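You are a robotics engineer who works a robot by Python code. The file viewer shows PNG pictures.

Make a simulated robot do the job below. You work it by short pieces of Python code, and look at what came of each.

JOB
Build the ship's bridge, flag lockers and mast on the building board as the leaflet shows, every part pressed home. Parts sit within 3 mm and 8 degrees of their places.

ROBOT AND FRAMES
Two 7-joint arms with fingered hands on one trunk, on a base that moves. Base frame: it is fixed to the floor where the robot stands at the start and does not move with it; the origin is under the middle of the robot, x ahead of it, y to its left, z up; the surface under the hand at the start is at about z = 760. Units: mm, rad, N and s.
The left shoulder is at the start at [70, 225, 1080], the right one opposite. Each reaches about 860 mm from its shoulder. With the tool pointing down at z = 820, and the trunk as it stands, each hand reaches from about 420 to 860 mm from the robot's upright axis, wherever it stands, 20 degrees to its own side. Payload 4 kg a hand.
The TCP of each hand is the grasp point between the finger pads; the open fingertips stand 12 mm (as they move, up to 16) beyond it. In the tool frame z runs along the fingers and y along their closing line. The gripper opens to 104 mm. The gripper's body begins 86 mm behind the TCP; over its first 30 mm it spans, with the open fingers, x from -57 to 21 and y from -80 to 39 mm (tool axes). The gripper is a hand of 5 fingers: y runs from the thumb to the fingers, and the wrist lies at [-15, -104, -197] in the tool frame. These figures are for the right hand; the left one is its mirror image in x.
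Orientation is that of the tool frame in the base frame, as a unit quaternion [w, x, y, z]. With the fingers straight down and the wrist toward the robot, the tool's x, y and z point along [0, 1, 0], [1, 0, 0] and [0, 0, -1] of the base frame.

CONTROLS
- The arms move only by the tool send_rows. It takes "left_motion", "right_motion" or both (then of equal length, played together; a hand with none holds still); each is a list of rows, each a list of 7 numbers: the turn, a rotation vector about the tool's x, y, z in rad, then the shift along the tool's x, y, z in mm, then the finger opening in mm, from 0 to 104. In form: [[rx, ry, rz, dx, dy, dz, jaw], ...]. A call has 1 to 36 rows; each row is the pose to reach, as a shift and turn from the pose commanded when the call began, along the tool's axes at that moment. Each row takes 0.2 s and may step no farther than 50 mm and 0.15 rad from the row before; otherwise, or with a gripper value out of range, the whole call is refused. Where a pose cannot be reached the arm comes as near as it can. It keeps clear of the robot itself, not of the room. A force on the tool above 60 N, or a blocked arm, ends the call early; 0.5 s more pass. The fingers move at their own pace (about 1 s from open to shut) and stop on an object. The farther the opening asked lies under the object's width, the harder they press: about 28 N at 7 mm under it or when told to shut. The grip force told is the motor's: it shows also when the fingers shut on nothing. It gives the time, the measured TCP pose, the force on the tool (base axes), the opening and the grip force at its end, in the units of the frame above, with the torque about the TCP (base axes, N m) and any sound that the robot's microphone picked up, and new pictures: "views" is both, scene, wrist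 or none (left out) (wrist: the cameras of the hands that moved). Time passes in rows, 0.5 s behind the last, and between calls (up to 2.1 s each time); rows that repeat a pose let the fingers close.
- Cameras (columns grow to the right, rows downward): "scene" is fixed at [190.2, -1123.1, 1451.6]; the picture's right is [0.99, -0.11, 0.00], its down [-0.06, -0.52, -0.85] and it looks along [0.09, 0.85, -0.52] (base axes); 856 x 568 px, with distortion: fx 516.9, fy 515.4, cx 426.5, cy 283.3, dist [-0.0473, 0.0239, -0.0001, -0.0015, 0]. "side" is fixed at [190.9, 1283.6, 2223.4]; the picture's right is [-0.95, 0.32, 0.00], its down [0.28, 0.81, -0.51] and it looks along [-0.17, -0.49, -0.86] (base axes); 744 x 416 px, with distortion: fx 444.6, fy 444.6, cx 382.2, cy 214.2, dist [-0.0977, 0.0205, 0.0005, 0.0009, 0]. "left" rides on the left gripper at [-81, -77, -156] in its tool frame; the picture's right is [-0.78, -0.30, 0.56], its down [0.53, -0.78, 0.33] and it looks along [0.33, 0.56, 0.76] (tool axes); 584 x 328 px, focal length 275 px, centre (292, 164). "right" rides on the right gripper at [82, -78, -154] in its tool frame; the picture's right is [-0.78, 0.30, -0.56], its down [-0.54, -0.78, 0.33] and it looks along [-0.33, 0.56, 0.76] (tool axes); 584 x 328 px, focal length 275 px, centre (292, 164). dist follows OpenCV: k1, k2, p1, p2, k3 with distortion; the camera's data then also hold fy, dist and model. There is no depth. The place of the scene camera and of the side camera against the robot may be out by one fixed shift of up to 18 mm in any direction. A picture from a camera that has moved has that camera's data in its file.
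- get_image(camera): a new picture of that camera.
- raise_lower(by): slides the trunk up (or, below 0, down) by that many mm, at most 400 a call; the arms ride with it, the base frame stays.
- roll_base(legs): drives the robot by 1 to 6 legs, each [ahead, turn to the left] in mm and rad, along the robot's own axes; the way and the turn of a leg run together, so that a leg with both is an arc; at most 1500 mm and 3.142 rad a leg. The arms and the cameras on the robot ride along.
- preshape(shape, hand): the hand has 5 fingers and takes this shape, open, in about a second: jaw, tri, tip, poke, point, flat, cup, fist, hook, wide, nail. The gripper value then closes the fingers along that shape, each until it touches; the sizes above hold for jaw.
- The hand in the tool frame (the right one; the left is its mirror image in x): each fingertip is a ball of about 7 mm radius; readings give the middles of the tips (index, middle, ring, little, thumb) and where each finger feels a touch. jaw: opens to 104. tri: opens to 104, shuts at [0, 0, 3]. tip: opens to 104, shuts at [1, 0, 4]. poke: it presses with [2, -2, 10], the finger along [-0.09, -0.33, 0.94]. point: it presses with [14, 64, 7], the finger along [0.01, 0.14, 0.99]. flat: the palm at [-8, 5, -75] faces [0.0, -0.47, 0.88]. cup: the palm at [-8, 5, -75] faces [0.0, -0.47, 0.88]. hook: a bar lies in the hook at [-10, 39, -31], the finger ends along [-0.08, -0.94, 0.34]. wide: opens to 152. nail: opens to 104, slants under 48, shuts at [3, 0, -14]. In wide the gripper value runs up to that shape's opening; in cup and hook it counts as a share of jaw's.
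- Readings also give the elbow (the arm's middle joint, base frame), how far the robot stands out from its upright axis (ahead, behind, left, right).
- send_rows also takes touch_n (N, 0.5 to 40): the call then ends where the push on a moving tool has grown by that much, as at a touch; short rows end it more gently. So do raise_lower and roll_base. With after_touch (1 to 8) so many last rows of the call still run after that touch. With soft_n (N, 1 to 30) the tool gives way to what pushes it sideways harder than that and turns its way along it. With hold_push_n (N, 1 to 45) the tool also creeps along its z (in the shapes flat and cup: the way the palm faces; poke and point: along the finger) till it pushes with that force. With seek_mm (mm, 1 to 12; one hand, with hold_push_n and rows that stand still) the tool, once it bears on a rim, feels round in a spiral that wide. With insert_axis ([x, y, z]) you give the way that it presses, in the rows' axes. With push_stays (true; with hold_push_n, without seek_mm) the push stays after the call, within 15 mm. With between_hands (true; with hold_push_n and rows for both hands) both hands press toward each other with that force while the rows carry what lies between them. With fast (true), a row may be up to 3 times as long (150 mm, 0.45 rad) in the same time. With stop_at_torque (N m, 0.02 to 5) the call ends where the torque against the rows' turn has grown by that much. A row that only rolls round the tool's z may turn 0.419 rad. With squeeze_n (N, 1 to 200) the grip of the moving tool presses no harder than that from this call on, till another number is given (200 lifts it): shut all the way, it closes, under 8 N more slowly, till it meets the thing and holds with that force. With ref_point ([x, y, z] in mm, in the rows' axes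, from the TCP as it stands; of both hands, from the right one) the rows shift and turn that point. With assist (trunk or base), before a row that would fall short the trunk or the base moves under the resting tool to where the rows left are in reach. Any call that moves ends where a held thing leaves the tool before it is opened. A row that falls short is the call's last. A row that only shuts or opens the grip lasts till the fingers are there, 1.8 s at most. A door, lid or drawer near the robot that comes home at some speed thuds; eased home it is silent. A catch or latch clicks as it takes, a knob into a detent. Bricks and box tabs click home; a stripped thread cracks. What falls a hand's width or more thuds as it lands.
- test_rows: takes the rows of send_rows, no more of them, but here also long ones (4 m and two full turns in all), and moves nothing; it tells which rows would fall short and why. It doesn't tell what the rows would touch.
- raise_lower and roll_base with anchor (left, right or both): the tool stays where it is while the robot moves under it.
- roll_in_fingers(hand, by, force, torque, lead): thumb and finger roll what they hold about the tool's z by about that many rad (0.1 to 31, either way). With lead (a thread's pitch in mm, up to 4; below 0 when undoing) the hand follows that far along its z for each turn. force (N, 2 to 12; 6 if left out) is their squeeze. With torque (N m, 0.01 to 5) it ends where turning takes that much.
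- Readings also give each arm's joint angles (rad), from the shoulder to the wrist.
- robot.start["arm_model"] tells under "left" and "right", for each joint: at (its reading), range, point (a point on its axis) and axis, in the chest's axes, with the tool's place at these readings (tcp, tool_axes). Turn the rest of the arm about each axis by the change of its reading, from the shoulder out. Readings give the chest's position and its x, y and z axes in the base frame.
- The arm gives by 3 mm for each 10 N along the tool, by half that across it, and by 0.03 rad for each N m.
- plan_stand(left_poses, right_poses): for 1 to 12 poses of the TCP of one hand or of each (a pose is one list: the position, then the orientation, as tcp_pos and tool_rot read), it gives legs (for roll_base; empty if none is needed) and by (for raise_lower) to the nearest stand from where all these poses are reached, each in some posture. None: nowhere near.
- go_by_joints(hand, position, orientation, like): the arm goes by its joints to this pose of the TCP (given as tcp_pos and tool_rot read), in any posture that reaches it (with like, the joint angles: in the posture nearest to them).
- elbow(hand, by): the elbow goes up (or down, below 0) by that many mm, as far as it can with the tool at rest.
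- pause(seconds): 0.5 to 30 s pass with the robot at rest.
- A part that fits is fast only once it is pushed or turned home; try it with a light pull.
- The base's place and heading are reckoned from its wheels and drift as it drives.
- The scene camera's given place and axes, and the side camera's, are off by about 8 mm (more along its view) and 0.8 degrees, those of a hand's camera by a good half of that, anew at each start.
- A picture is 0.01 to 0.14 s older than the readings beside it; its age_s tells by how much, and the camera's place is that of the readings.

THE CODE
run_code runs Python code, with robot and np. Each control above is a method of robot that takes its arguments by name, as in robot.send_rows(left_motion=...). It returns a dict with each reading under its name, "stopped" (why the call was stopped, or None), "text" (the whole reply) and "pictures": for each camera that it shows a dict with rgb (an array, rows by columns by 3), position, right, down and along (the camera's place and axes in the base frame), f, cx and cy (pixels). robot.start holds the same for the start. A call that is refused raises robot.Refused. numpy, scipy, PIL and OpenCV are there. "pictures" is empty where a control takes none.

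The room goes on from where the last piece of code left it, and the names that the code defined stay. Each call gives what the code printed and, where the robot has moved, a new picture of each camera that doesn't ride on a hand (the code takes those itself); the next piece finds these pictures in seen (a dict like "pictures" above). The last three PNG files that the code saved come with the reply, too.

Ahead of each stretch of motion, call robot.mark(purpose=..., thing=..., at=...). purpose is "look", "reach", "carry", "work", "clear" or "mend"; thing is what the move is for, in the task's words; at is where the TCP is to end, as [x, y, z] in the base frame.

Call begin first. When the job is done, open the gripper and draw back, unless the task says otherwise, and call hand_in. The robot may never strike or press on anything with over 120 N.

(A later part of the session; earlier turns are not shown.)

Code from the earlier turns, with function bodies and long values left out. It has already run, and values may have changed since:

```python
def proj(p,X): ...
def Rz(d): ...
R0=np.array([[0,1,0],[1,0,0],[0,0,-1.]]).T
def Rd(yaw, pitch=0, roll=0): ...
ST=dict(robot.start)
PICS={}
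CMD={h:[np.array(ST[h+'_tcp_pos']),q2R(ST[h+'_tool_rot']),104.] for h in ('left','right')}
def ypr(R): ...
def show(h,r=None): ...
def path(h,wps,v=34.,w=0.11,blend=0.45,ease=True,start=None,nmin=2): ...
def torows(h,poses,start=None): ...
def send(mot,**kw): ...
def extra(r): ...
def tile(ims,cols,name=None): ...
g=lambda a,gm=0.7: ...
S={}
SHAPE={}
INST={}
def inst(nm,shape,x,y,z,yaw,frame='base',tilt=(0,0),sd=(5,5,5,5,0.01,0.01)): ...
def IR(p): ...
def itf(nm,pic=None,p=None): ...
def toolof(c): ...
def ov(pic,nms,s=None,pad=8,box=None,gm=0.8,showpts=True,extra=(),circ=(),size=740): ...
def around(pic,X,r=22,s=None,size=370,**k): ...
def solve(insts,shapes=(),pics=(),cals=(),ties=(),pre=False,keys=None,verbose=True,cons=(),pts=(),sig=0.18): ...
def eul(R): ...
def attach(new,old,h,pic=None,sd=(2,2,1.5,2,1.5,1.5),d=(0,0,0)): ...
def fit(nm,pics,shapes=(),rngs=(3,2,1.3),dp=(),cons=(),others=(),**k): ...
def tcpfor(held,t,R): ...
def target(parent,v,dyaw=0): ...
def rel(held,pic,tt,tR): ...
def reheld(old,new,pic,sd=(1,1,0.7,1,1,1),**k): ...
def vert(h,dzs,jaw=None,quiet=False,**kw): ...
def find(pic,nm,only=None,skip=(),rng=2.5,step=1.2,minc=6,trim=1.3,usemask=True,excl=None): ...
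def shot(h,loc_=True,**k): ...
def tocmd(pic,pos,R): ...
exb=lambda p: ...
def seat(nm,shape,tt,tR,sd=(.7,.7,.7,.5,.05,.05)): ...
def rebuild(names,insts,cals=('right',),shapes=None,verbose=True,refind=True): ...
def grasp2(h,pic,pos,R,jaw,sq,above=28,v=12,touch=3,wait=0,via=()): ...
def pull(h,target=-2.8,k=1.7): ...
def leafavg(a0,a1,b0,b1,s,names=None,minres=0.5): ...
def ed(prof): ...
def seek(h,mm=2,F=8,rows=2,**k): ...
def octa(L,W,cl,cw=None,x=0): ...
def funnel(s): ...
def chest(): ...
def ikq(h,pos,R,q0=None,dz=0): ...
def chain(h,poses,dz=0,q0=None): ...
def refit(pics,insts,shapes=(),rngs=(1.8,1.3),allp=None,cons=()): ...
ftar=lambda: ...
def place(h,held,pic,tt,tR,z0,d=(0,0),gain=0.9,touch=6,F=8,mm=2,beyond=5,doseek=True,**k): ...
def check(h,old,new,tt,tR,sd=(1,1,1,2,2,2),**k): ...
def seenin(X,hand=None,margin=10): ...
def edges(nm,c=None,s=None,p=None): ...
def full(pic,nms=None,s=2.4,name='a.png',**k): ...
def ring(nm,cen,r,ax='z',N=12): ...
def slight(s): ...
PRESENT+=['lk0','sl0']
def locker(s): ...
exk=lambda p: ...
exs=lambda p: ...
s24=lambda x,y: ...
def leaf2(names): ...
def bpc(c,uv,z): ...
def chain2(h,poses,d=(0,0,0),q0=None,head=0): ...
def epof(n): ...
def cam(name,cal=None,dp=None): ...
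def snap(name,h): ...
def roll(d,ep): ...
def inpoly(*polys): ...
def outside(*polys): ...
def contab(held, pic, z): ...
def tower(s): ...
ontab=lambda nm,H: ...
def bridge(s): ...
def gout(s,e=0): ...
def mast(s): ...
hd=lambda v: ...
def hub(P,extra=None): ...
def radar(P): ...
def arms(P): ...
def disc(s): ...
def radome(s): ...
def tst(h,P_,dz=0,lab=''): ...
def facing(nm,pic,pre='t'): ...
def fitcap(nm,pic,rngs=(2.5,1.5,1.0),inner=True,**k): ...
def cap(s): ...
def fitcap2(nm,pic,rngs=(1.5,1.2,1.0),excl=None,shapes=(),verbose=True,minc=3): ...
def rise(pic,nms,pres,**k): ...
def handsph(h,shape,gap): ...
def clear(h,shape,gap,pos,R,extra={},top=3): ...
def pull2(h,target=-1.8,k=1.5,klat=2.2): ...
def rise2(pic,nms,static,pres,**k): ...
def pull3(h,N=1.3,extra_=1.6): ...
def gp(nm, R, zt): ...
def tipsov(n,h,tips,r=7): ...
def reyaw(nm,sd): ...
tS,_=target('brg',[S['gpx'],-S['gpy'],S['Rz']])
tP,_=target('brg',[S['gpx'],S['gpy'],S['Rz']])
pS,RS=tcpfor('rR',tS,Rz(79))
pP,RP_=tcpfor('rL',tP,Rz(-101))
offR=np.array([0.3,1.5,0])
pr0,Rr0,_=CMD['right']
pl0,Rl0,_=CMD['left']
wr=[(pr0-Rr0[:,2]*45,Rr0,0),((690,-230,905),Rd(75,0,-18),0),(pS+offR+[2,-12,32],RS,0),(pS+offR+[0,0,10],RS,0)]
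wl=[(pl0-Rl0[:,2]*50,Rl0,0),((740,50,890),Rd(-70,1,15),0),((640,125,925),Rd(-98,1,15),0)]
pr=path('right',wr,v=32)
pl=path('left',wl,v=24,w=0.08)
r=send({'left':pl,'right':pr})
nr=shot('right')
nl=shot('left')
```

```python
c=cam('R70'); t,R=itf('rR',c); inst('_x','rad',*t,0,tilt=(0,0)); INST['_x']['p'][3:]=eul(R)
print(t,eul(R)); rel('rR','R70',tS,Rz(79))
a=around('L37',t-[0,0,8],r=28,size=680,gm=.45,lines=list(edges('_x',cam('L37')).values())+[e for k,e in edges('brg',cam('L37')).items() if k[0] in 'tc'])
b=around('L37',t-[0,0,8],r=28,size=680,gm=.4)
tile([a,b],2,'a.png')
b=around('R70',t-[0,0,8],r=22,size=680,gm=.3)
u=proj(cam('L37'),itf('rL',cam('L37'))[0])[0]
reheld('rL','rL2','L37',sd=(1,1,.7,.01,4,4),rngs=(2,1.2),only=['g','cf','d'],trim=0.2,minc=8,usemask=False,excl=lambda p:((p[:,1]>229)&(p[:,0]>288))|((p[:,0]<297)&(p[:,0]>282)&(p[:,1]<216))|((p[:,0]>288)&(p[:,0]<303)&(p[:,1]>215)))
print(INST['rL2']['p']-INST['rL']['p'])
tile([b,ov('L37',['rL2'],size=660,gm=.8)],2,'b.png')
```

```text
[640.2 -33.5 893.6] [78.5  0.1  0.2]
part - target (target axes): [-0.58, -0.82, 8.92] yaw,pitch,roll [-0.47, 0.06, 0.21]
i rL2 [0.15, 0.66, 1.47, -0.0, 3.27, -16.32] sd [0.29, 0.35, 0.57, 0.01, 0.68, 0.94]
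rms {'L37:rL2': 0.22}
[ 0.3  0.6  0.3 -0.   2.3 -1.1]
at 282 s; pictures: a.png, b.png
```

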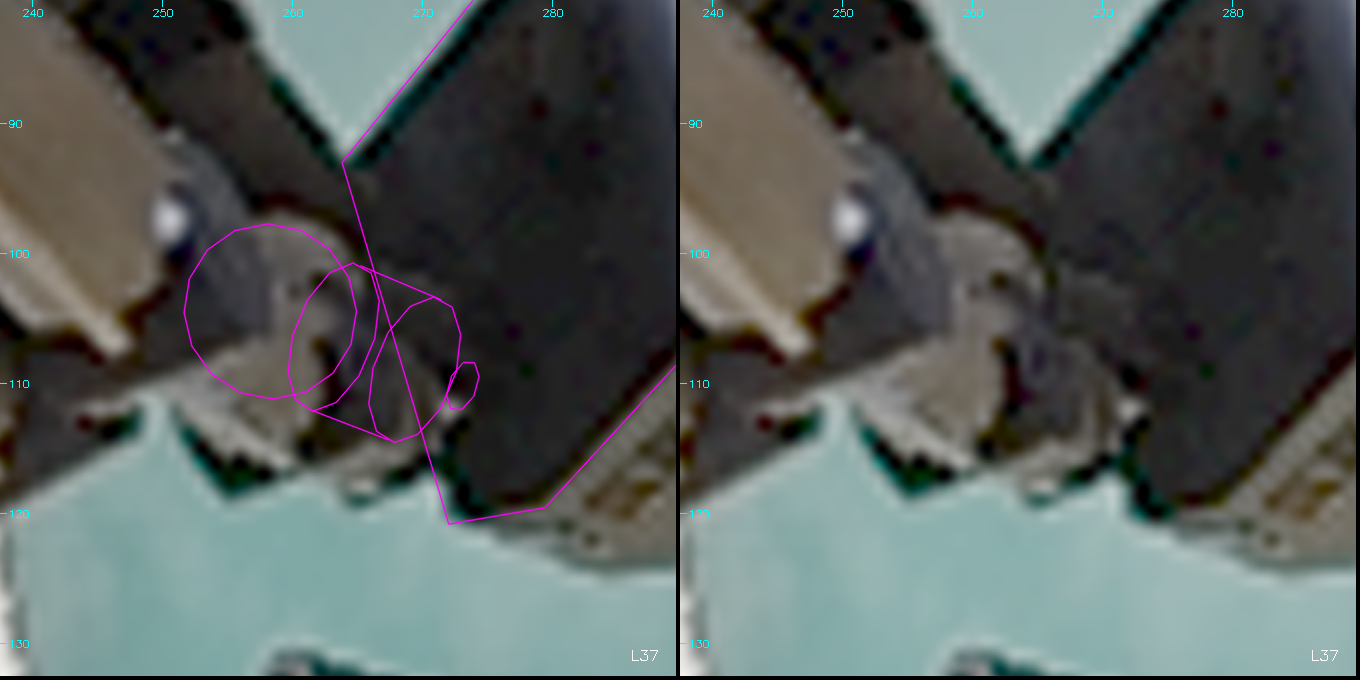

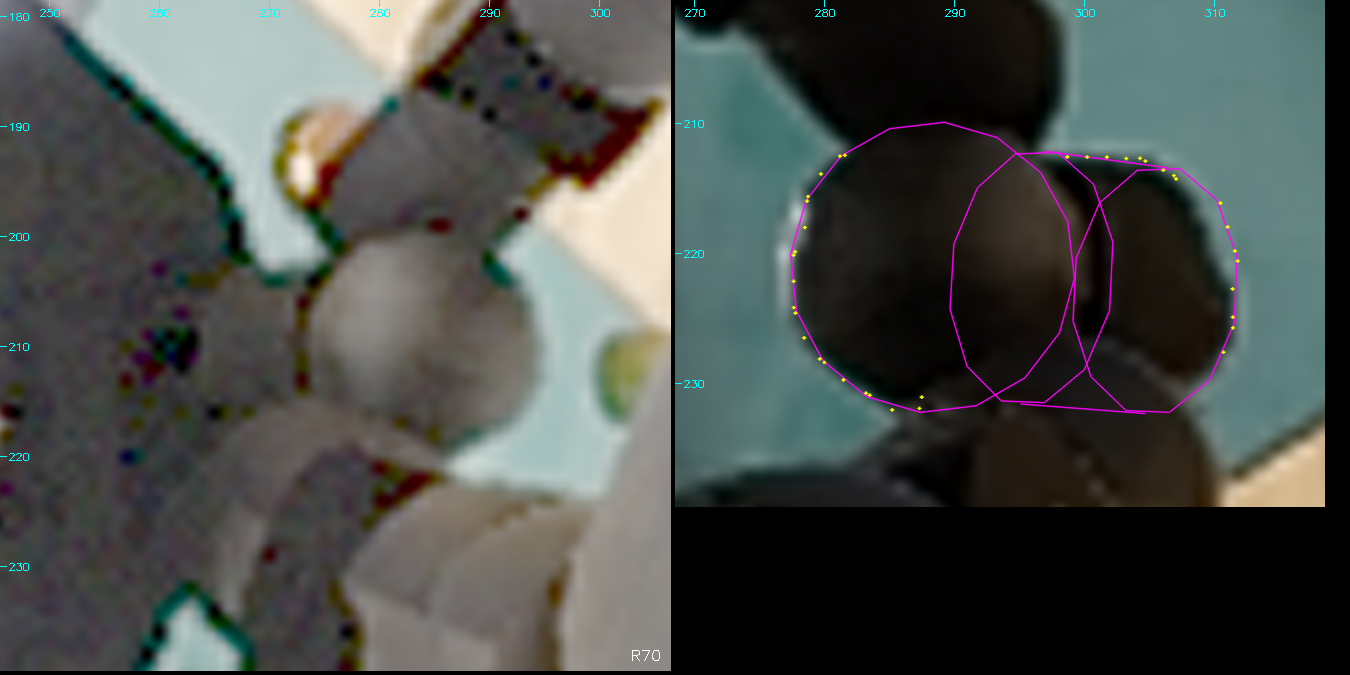

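```python
INST['_x']['p0']=INST['_x']['p'].copy(); INST['_x']['sd']=np.array([1.2,1.2,1.0,.01,.01,.01])
def lin_find(pic,nm,gm=0.45,**k):
    sv=PICS[pic]['rgb']; PICS[pic]['rgb']=g(sv,gm)
    try: find(pic,nm,**k)
    finally: PICS[pic]['rgb']=sv
svp={p:list(PICS[p]['present']) for p in('R70','L37')}
PICS['R70']['present']=[x for x in svp['R70'] if x!='rR']
for rg in(2,1.2):
    lin_find('R70','_x',gm=0.7,rng=rg,only=['g'],trim=0.2,minc=3,usemask=False,excl=lambda p:(p[:,1]>214)&(p[:,0]<288))
    lin_find('L37','_x',gm=0.6,rng=rg,only=['g'],trim=0.1,minc=3,usemask=False,excl=lambda p:~((p[:,0]>257)&(p[:,1]<103)))
    solve(['_x'],keys=[('R70','_x'),('L37','_x')])
print(INST['_x']['p'][:3]-t, Rz(79).T@(INST['_x']['p'][:3]-tS))
tile([ov('R70',['_x'],size=660,gm=.45),ov('L37',['_x'],size=660,gm=.45)],2,'b.png')
```

```text
i _x [639.5, -33.9, 893.72, 78.53, 0.06, 0.21] sd [0.1, 0.06, 0.11, 0.01, 0.01, 0.01]
rms {'R70:_x': 0.42, 'L37:_x': 0.51}
i _x [639.42, -33.82, 893.57, 78.53, 0.06, 0.21] sd [0.1, 0.06, 0.11, 0.01, 0.01, 0.01]
rms {'R70:_x': 0.42, 'L37:_x': 0.36}
[-0.8 -0.4 -0.1] [-1.1 -0.1  8.9]
at 282 s; pictures: b.png
```

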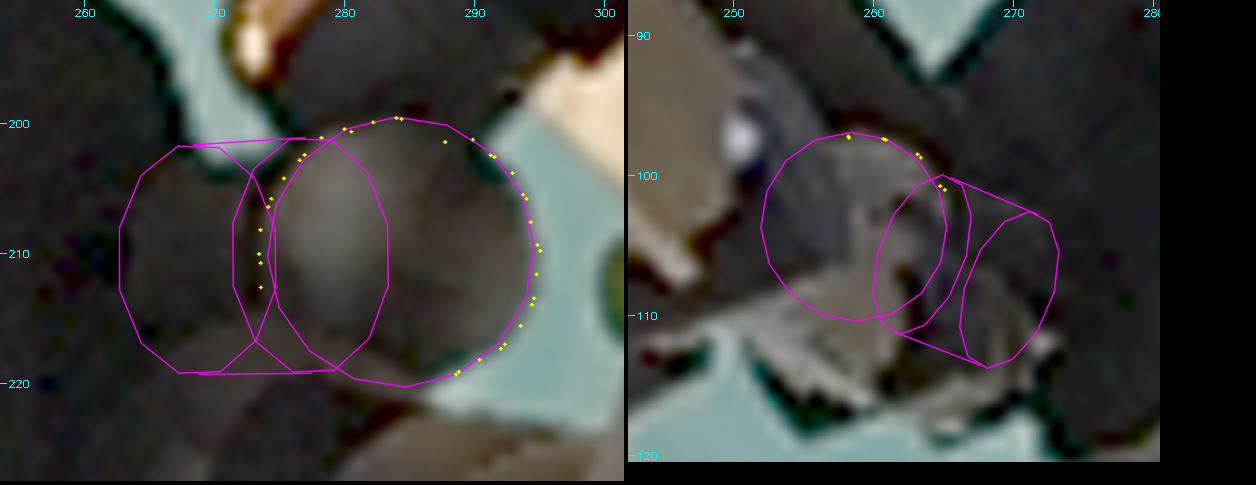

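```python
attach('rR2','_x','right','R70'); reyaw('rR2',(1,1,.7,.01,3,3))
d,e=rel('rR2','R70',tS,Rz(79))
robot.mark(purpose='work',thing='starboard radome',at=[float(x) for x in pS])
r=place('right','rR2','R70',tS,Rz(78.6),7.0,d=d,touch=6,beyond=4,doseek=False)
print(ST['right_fingertips'],r.get('right_touch'))
PRESENT.append('rR2'); nr=shot('right'); PRESENT.remove('rR2'); nl=shot('left',verbose=False)
rel('rR2',nr,tS,Rz(79)); inst('radS','rad',*tS,0)
tile([around(nr,tS-[0,0,8],r=22,size=680,gm=.4,lines=list(edges('radS',cam(nr)).values())),around(nl,tS-[0,0,8],r=26,size=680,gm=.4,lines=list(edges('radS',cam(nl)).values()))],2,'a.png')
```

```text
[-0.3 -1.1  0.8  0.  -0.3 18.1] 0.0
part - target (target axes): [-1.09, -0.09, 8.85] yaw,pitch,roll [-0.47, 0.06, 0.21]
right t 284.0 pos [640.7 -30.7 883.1] ypr [ 78.6  -0.2 -17.9] F [-1.2, 1.1, 4.2] M [0.02, -0.02, -0.04] gap 9.8 grip 6.3 stopped None
   q [0.778, 0.581, -1.171, 1.827, 0.843, -0.935, -0.361] chest [139.4, -0.3, 1265.2]
  >> right joints allow a turn about the tool's z of: [2.094, -3.316]
  >> heard: snap
by the readings the part is -0.3 above its seat
[[1.0, 8.6, 4.0], [-8.4, -2.2, -58.7], [-24.3, -3.8, -67.0], [-37.8, -4.7, -71.2], [2.1, -14.3, 1.6]] [[2.8, 8.1, 7.7], None, None, None, [2.0, -10.3, 3.0]]
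d R71 [-0.13, -1.07, -0.09, -1.38, -0.04, -0.11] sd [0.33, 0.2, 0.31, 0.07, 0.07, 0.07]
rms {'R71:deck': 0.02, 'R71:fdh': 0.04, 'R71:tow': 0.2, 'R71:brg': 0.14}
map 66 0.05
true-cmd [1.22, -1.85, 2.25] [-0.5, 0.08, 0.33]
part - target (target axes): [0.4, -0.74, -0.58] yaw,pitch,roll [-0.43, -0.14, 0.12]
at 284 s; pictures: scene, side, a.png
```

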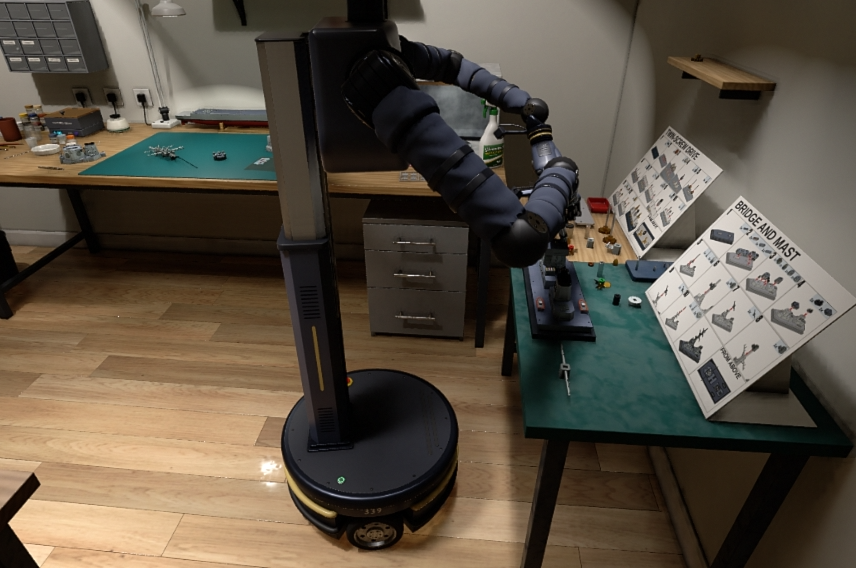

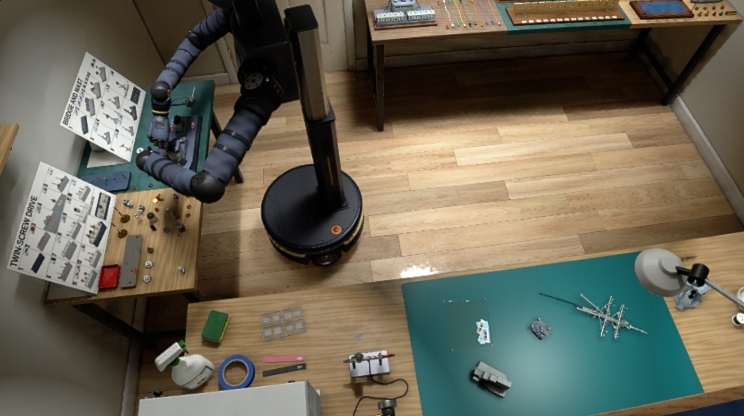

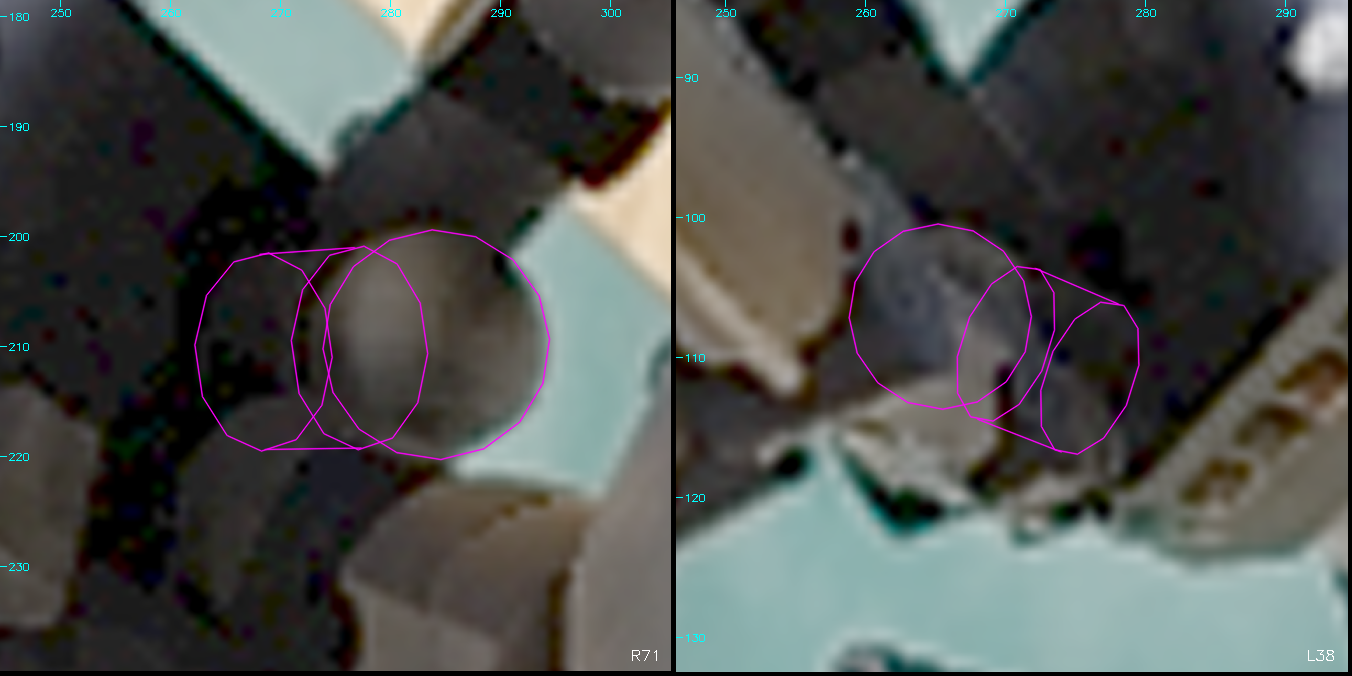

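```python
robot.mark(purpose='work',thing='starboard radome',at=[float(x) for x in pS])
r=vert('right',[2,3.6,4.4,4.9],touch_n=5.6)
print(ST['right_fingertips'])
PRESENT.append('rR2'); nr=shot('right'); PRESENT.remove('rR2')
rel('rR2',nr,tS,Rz(79))
tile([around(n,tS-[0,0,8],r=22,size=680,gm=.4,lines=list(edges('radS',cam(n)).values())) for n in('R71',nr)],2,'a.png')
```

```text
right t 285.3 pos [640.6 -29.4 887.1] F [-0.8, 0.5, -0.1] mean None M [0.08, -0.02, -0.02] gap 9.2 grip 6.5
  >> heard: pop
[[0.8, 10.3, 4.4], [-7.7, -2.3, -58.2], [-25.2, -3.3, -65.1], [-35.8, -5.9, -70.1], [1.3, -13.5, 3.2]]
d R72 [-0.62, 0.06, 0.69, -1.34, -1.26, -0.14] sd [0.34, 0.23, 0.32, 0.08, 0.07, 0.1]
rms {'R72:deck': 0.04, 'R72:fdh': 0.1, 'R72:tow': 0.21, 'R72:brg': 0.41}
map 65 0.04
true-cmd [1.23, -2.14, 1.21] [-0.56, -0.09, 0.47]
part - target (target axes): [0.13, -0.81, 3.27] yaw,pitch,roll [-0.49, 0.04, 0.25]
at 285 s; pictures: scene, side, a.png
```

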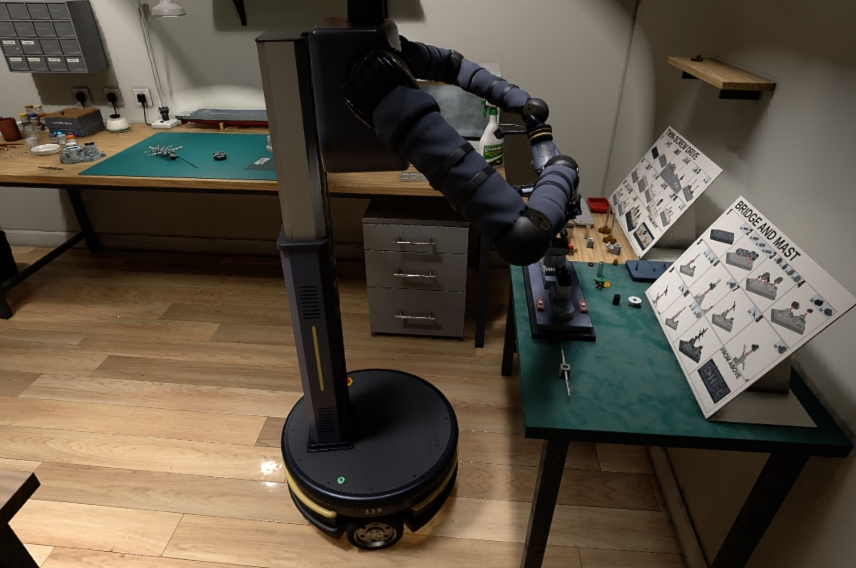

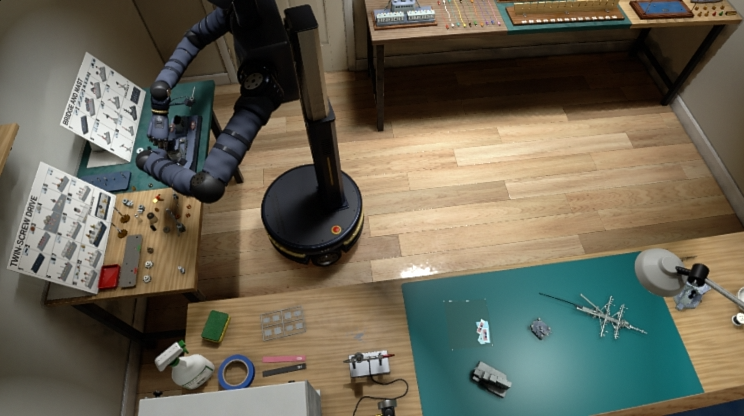

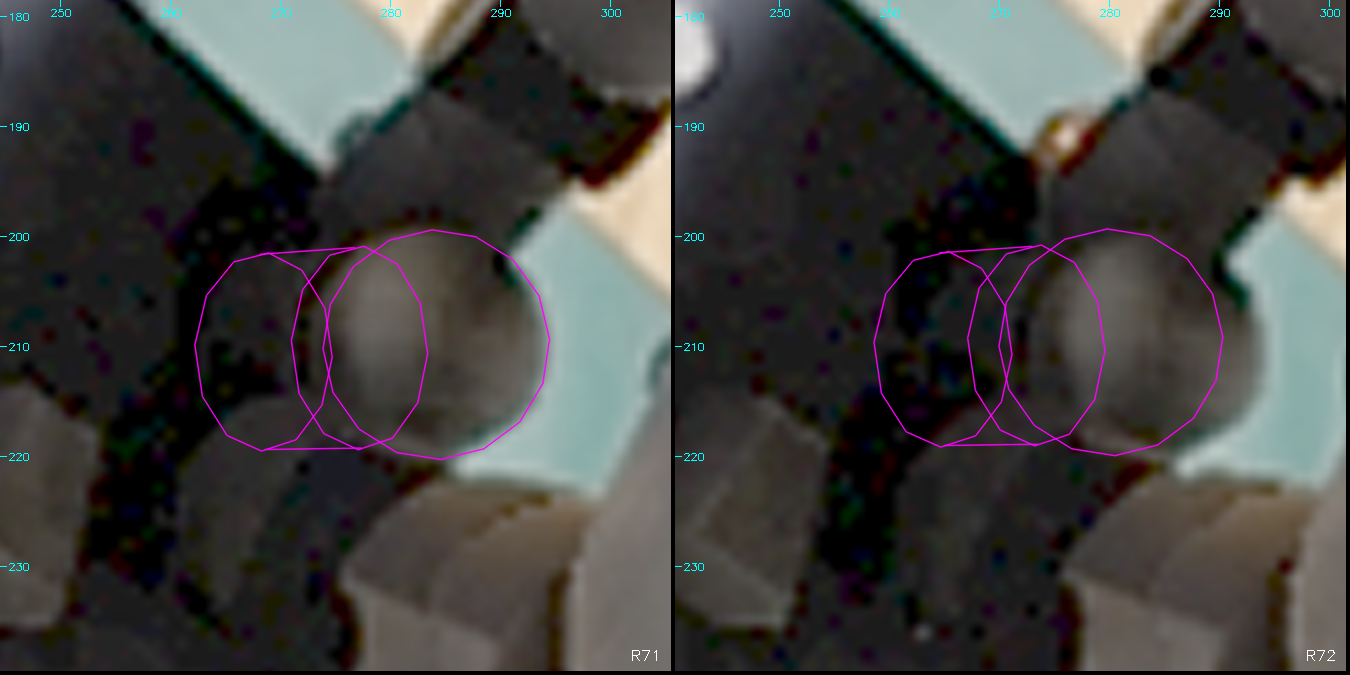

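```python
nl=shot('left',static=['deck','fdh','adh'],verbose=False)
rise2(nl,['tow','brg'],['deck','fdh','adh'],list(PRESENT))
rise2('R72',['tow','brg'],['deck','fdh'],list(PRESENT)+['rR2'])
X=itf('brg')[0]-[0,0,25]
E=lambda n:[e for nm in('tow','brg') for k,e in edges(nm,cam(n)).items() if k[0] in 'tf']
tile([around(n,X,r=62,size=680,gm=.5,lines=E(n)) for n in('L38',nl)],2,'a.png')
tile([around(n,X,r=55,size=680,gm=.5,lines=E(n)) for n in('R71','R72')],2,'b.png')
```

```text
L39 tow score 77 of 99 [0.15, -0.01, 0.17, -0.35, 0.14, -0.12]
L39 brg score 130 of 166 [0.44, -0.11, 3.99, 0.06, -0.23, 1.53]
R72 tow score 121 of 156 [0.16, -0.06, 0.38, 0.25, 0.1, 0.73]
R72 brg score 263 of 292 [0.8, -0.2, 3.41, 0.17, 0.2, 0.94]
at 285 s; pictures: a.png, b.png
```

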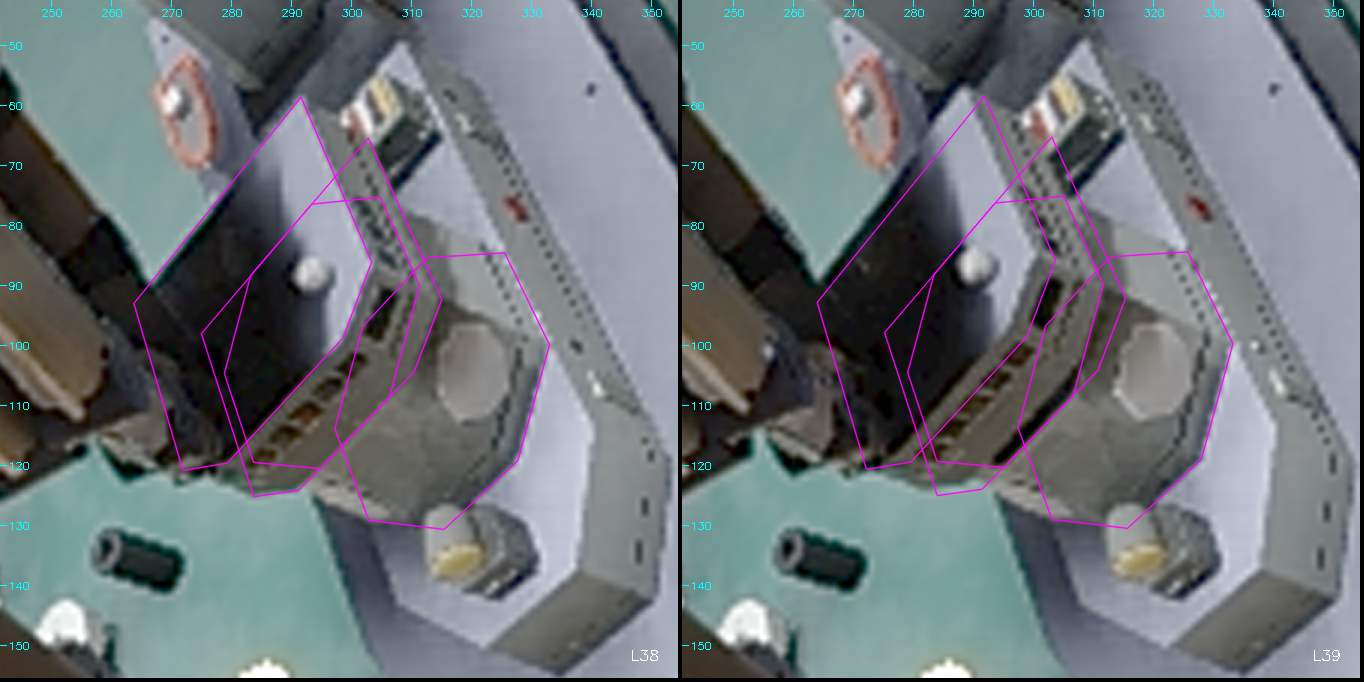

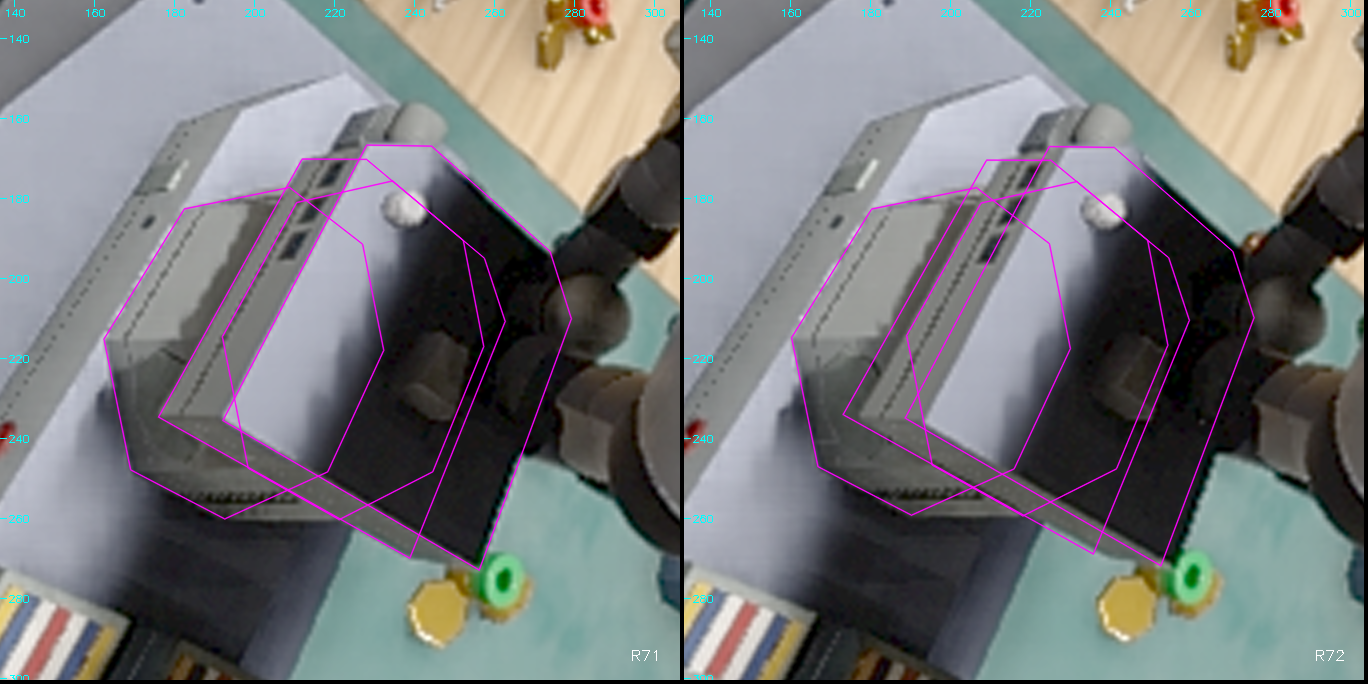

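```python
robot.mark(purpose='mend',thing='bridge',at=[float(x) for x in pS])
CMD['right'][0]=CMD['right'][0]+[-0.5,0.3,0]
r=vert('right',[-1.5,-3,-4.2,-5.0],touch_n=6)
print(ST['right_fingertips'],r.get('right_touch'))
PRESENT.append('rR2'); nr=shot('right',static=['deck','fdh','tow'],verbose=False); PRESENT.remove('rR2')
rel('rR2',nr,tS,Rz(79)); nl=shot('left',static=['deck','fdh','adh'],verbose=False)
rise2(nl,['tow','brg'],['deck','fdh','adh'],list(PRESENT))
rise2(nr,['tow','brg'],['deck','fdh'],list(PRESENT)+['rR2'])
print([ (k,np.round(v[0],1).tolist()) for k,v in SHAPE['tow'](S).items() if k[0]=='t'])
```

```text
right t 286.4 pos [640.6 -30.5 883.6] F [-1.1, -0.1, 3.9] mean None M [-0.02, 0.02, -0.02] gap 9.2 grip 5.9
  >> heard: snap
[[1.3, 8.6, 4.3], [-7.7, -2.3, -58.2], [-26.2, -4.0, -64.8], [-36.9, -5.0, -69.7], [1.3, -13.5, 3.2]] [[1.2, 8.2, 6.2], None, None, None, [1.0, -12.2, 5.9]]
part - target (target axes): [0.74, -0.62, -0.48] yaw,pitch,roll [-0.51, -0.0, 0.14]
L40 tow score 75 of 97 [0.17, -0.06, 0.12, -0.0, 0.37, -0.66]
L40 brg score 130 of 172 [0.79, 0.14, 1.19, 0.22, 0.32, 1.71]
R73 tow score 122 of 160 [-0.08, 0.06, 0.56, 0.39, 0.12, 0.43]
R73 brg score 249 of 290 [0.57, -0.08, 0.91, 0.6, 0.83, 1.85]
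[('t0', [-28.0, 10.2, 0.0]), ('t1', [-12.9, 25.1, 0.0]), ('t2', [12.9, 25.1, 0.0]), ('t3', [28.0, 10.2, 0.0]), ('t4', [28.0, -10.2, 0.0]), ('t5', [12.9, -25.1, 0.0]), ('t6', [-12.9, -25.1, 0.0]), ('t7', [-28.0, -10.2, 0.0])]
at 286 s; pictures: scene, side
```

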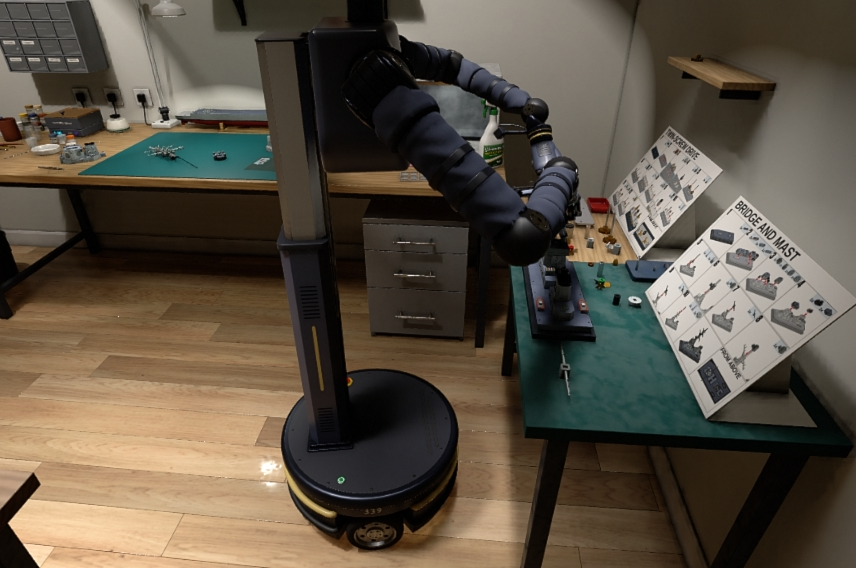

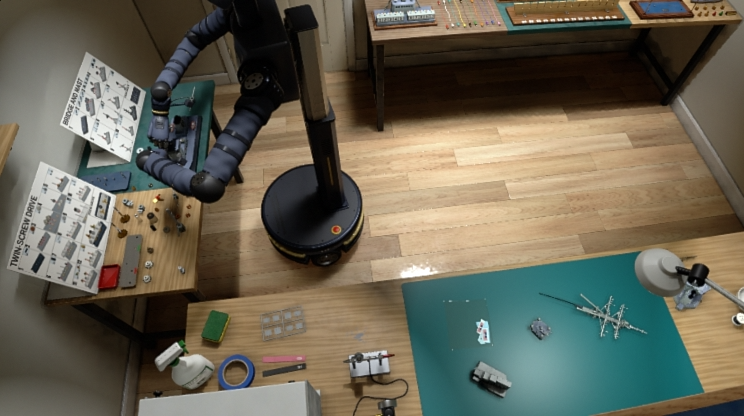

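```python
tile([around(n,X,r=50,size=680,gm=.5,lines=E(n)) for n in('L38','L40')],2,'a.png')
tile([around(n,X,r=50,size=680,gm=.5,lines=E(n)) for n in('R71','R73')],2,'b.png')
rise2('L38',['tow','brg'],['deck','fdh','adh'],list(PRESENT))
rise2('R71',['tow','brg'],['deck','fdh'],list(PRESENT)+['rR2'])
nl=shot('left',static=['deck','fdh','adh'],verbose=False)
rise2(nl,['tow','brg'],['deck','fdh','adh'],list(PRESENT))
```

```text
L38 tow score 65 of 98 [0.15, -0.04, -0.03, -0.45, -0.35, 0.28]
L38 brg score 132 of 165 [0.26, -0.04, 0.24, -0.23, -0.13, -0.22]
R71 tow score 122 of 159 [-0.02, 0.03, 0.24, 0.36, 0.12, 0.12]
R71 brg score 253 of 290 [0.18, 0.14, -0.0, -0.37, 0.38, 0.07]
L41 tow score 75 of 97 [0.17, -0.05, 0.12, -0.03, 0.36, -0.66]
L41 brg score 131 of 171 [0.79, 0.12, 1.14, 0.25, 0.29, 1.77]
at 286 s; pictures: a.png, b.png
```

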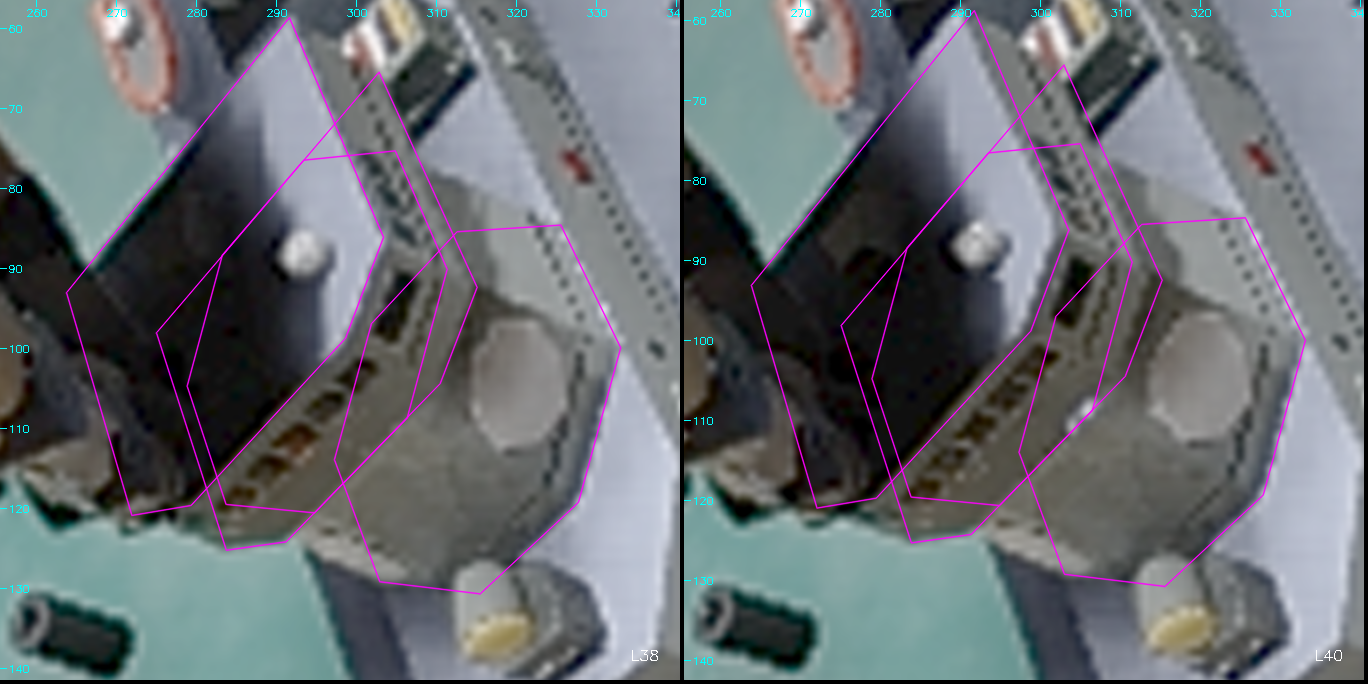

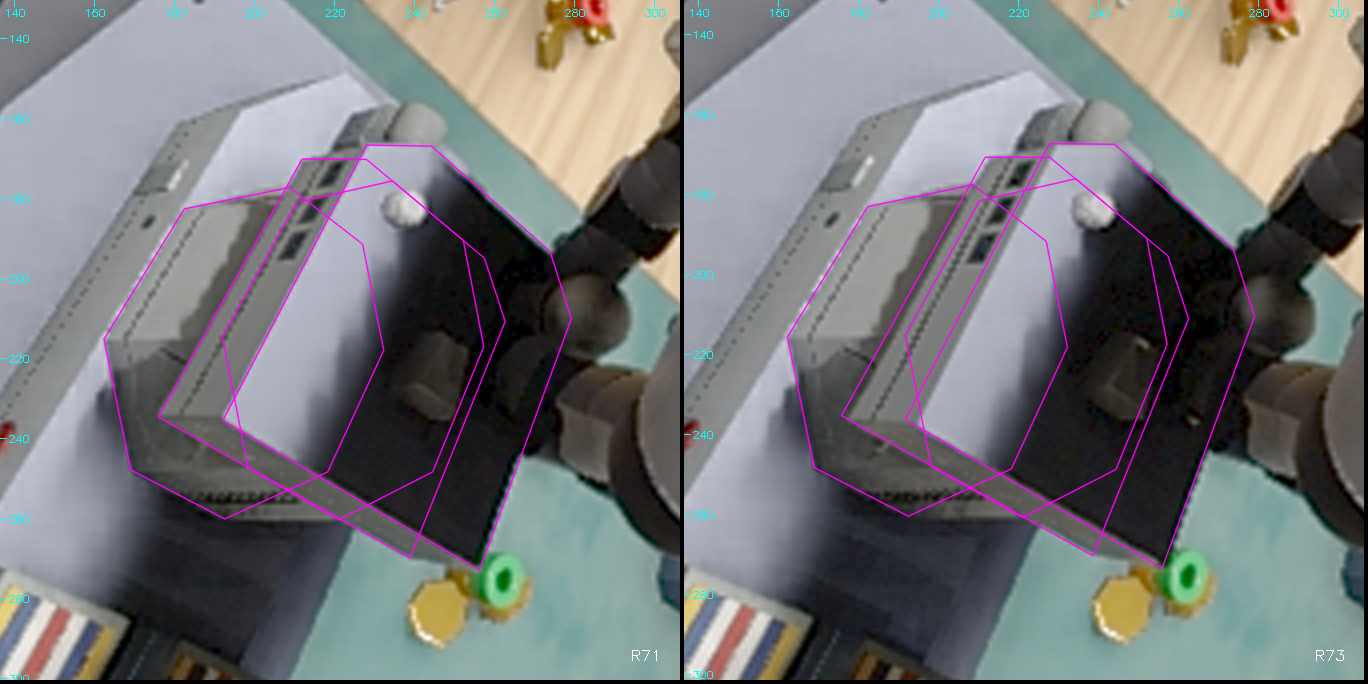

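```python
tb,Rb_=itf('brg'); p,R,_=CMD['right']
robot.mark(purpose='mend',thing='bridge',at=[float(x) for x in pS+Rb_@[-8,18,12]])
ps=[(p+[0,0,1.6],R,0),(p+[0,0,1.8],R,26),(p+[0,0,2.2],R,26),(p+[0,0,3],R,26)]
ps+=path('right',[(p+Rb_@[0,2,15],R,26),(p+Rb_@[-8,18,17],R,26)],start=list(ps[-1]),v=7,ease=False)
r=send({'right':ps}); show('right'); extra(r); print(ST['right_fingertips'],r.get('right_touch'))
seat('radS','rad',tS,Rz(0)); INST['radS']['mark']=False
nr=shot('right',static=['deck','fdh','tow'],verbose=False); nl=shot('left',static=['deck','fdh','adh'],verbose=False)
rise2(nl,['tow','brg'],['deck','fdh','adh'],list(PRESENT))
rise2(nr,['tow','brg'],['deck','fdh'],list(PRESENT))
E=lambda n:[e for nm in('tow','brg') for k,e in edges(nm,cam(n)).items() if k[0] in 'tf']+list(edges('radS',cam(n)).values())
tile([around(n,X+[0,0,10],r=55,size=680,gm=.5,lines=E(n)) for n in(nl,nr)],2,'a.png')
```

```text
right t 289.5 pos [620.  -34.9 899.2] ypr [ 78.6  -0.3 -18. ] F [-0.5, 0.4, -0.5] M [-0.01, -0.01, 0.0] gap 27.7 grip 0.0 stopped None
   q [0.789, 0.623, -1.182, 1.929, 0.824, -0.976, -0.291] chest [139.8, -0.3, 1265.0]
  >> right joints allow a turn about the tool's z of: [2.094, -3.491]
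[[0.7, 19.9, 3.3], [-9.2, -3.5, -47.9], [-25.8, -7.5, -55.5], [-35.9, -8.2, -61.6], [-0.4, -21.4, 3.4]] None
L42 tow score 73 of 95 [0.13, 0.0, 0.18, -0.07, -0.01, -0.54]
L42 brg score 141 of 161 [0.11, -0.08, 0.07, 0.01, -0.32, 0.75]
R74 tow score 104 of 137 [-0.19, -0.0, 0.13, 0.13, 0.11, -0.12]
R74 brg score 230 of 267 [0.19, 0.02, -0.01, 0.43, 0.49, 0.12]
at 289 s; pictures: scene, side, a.png
```

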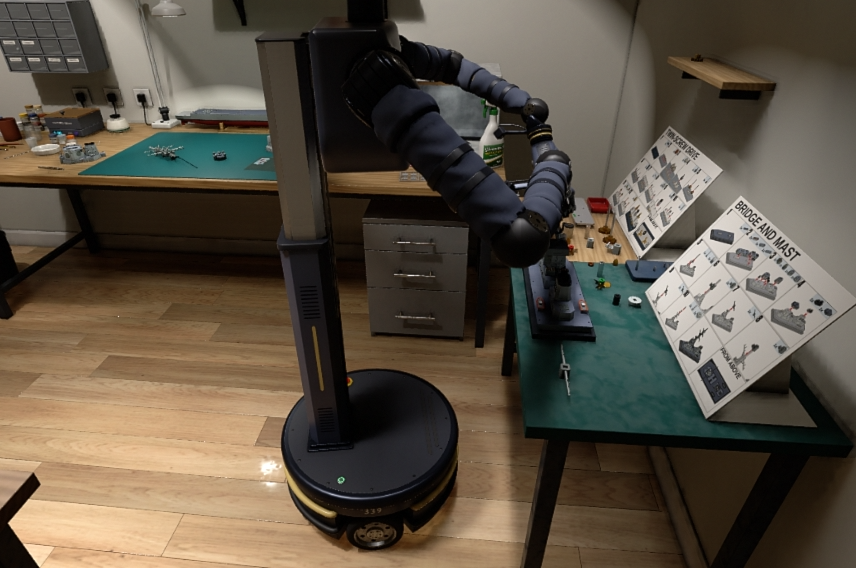

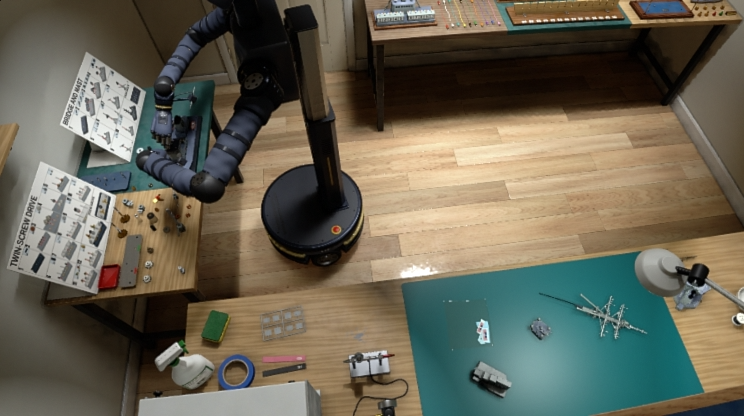

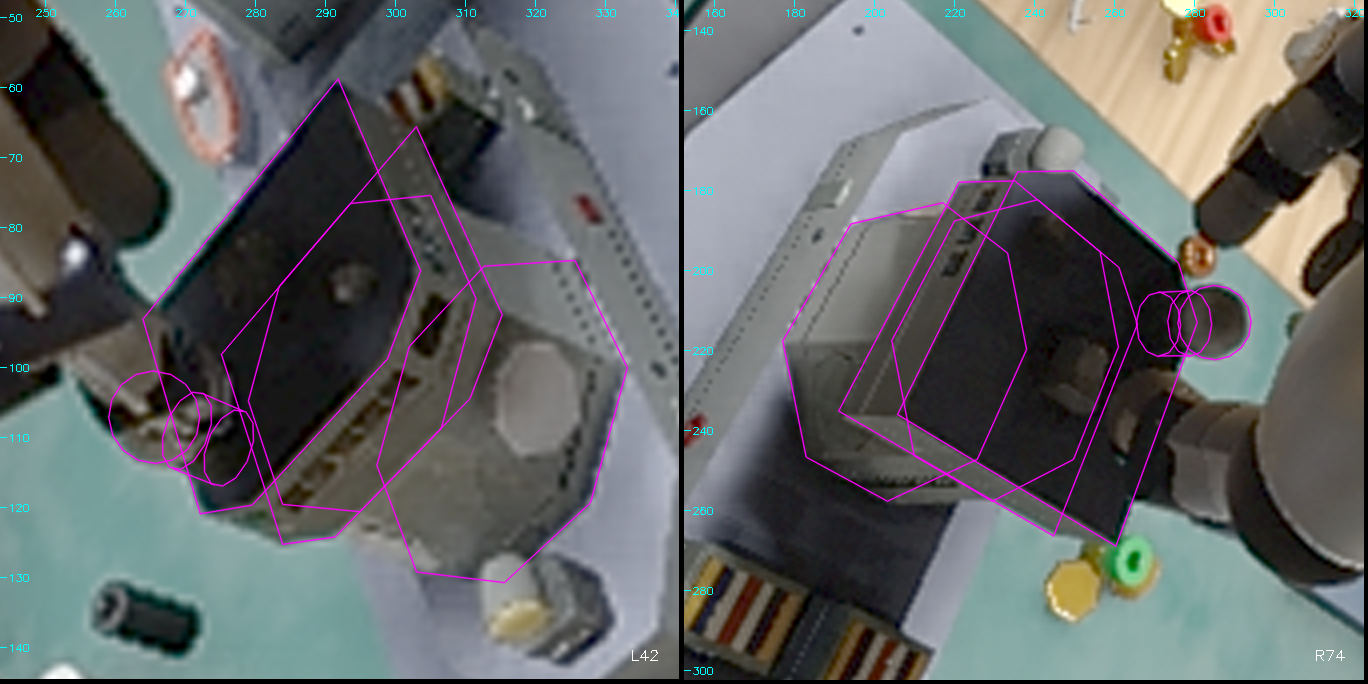

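```python
Rp=Rd(78.9,0,-18); Pp=tb+Rb_@[0,1.2,12.6]
robot.mark(purpose='mend',thing='bridge',at=[float(x) for x in Pp])
cp,cR=tocmd('R74',Pp,Rp)
ps=path('right',[(cp+[0,0,11],cR,26),(cp+[0,0,2],cR,26)],v=5,ease=False)+[(cp-[0,0,d],cR,26) for d in(0,1.5,3,4.5,6,7)]
r=send({'right':ps},touch_n=8); show('right'); extra(r); print(ST['right_fingertips'],r.get('right_touch'))
nr=shot('right',static=['deck','fdh','tow'],verbose=False); nl=shot('left',static=['deck','fdh','adh'],verbose=False)
rise2(nl,['tow','brg'],['deck','fdh','adh'],list(PRESENT))
rise2(nr,['tow','brg'],['deck','fdh'],list(PRESENT))
tile([around(n,X+[0,0,10],r=55,size=680,gm=.5,lines=E(n)) for n in(nl,nr)],2,'a.png')
```

```text
STOPPED: stopped in row 8 (right hand): the force on the tool changed by as much as was asked; the commanded pose now lies on the row's line, as far along as the tool got
right t 291.6 pos [617.3 -41.1 881.9] ypr [ 79.2  -0.1 -18.5] F [-0.2, -0.2, 0.7] M [-0.04, 0.04, -0.03] gap 24.3 grip 0.0 stopped stopped in row 8 (right hand): the force on the tool changed by as much as was asked; the commanded pose now lies on the row's line, as far along as the tool got
   q [0.757, 0.644, -1.19, 1.92, 0.805, -0.927, -0.318] chest [139.3, -0.4, 1265.0]
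  >> right joints allow a turn about the tool's z of: [2.094, -3.491]
  >> stopped in row 8 (right hand): the force on the tool changed by as much as was asked; the commanded pose now lies on the row's line, as far along as the tool got
[[0.7, 19.9, 3.3], [-9.2, -3.5, -47.9], [-25.8, -7.5, -55.5], [-35.9, -8.2, -61.6], [-0.4, -21.4, 3.4]] [None, None, None, None, [4.1, -23.6, 12.5]]
L43 tow score 78 of 99 [0.07, -0.08, 0.09, -0.14, -0.02, -0.37]
L43 brg score 118 of 150 [0.16, -0.11, 0.13, -0.34, 0.03, 0.18]
R75 tow score 92 of 125 [-0.08, -0.01, 0.35, 0.54, -0.03, -0.38]
R75 brg score 209 of 240 [0.4, -0.19, -0.25, 0.66, 0.31, -0.1]
at 292 s; pictures: scene, side, a.png
```

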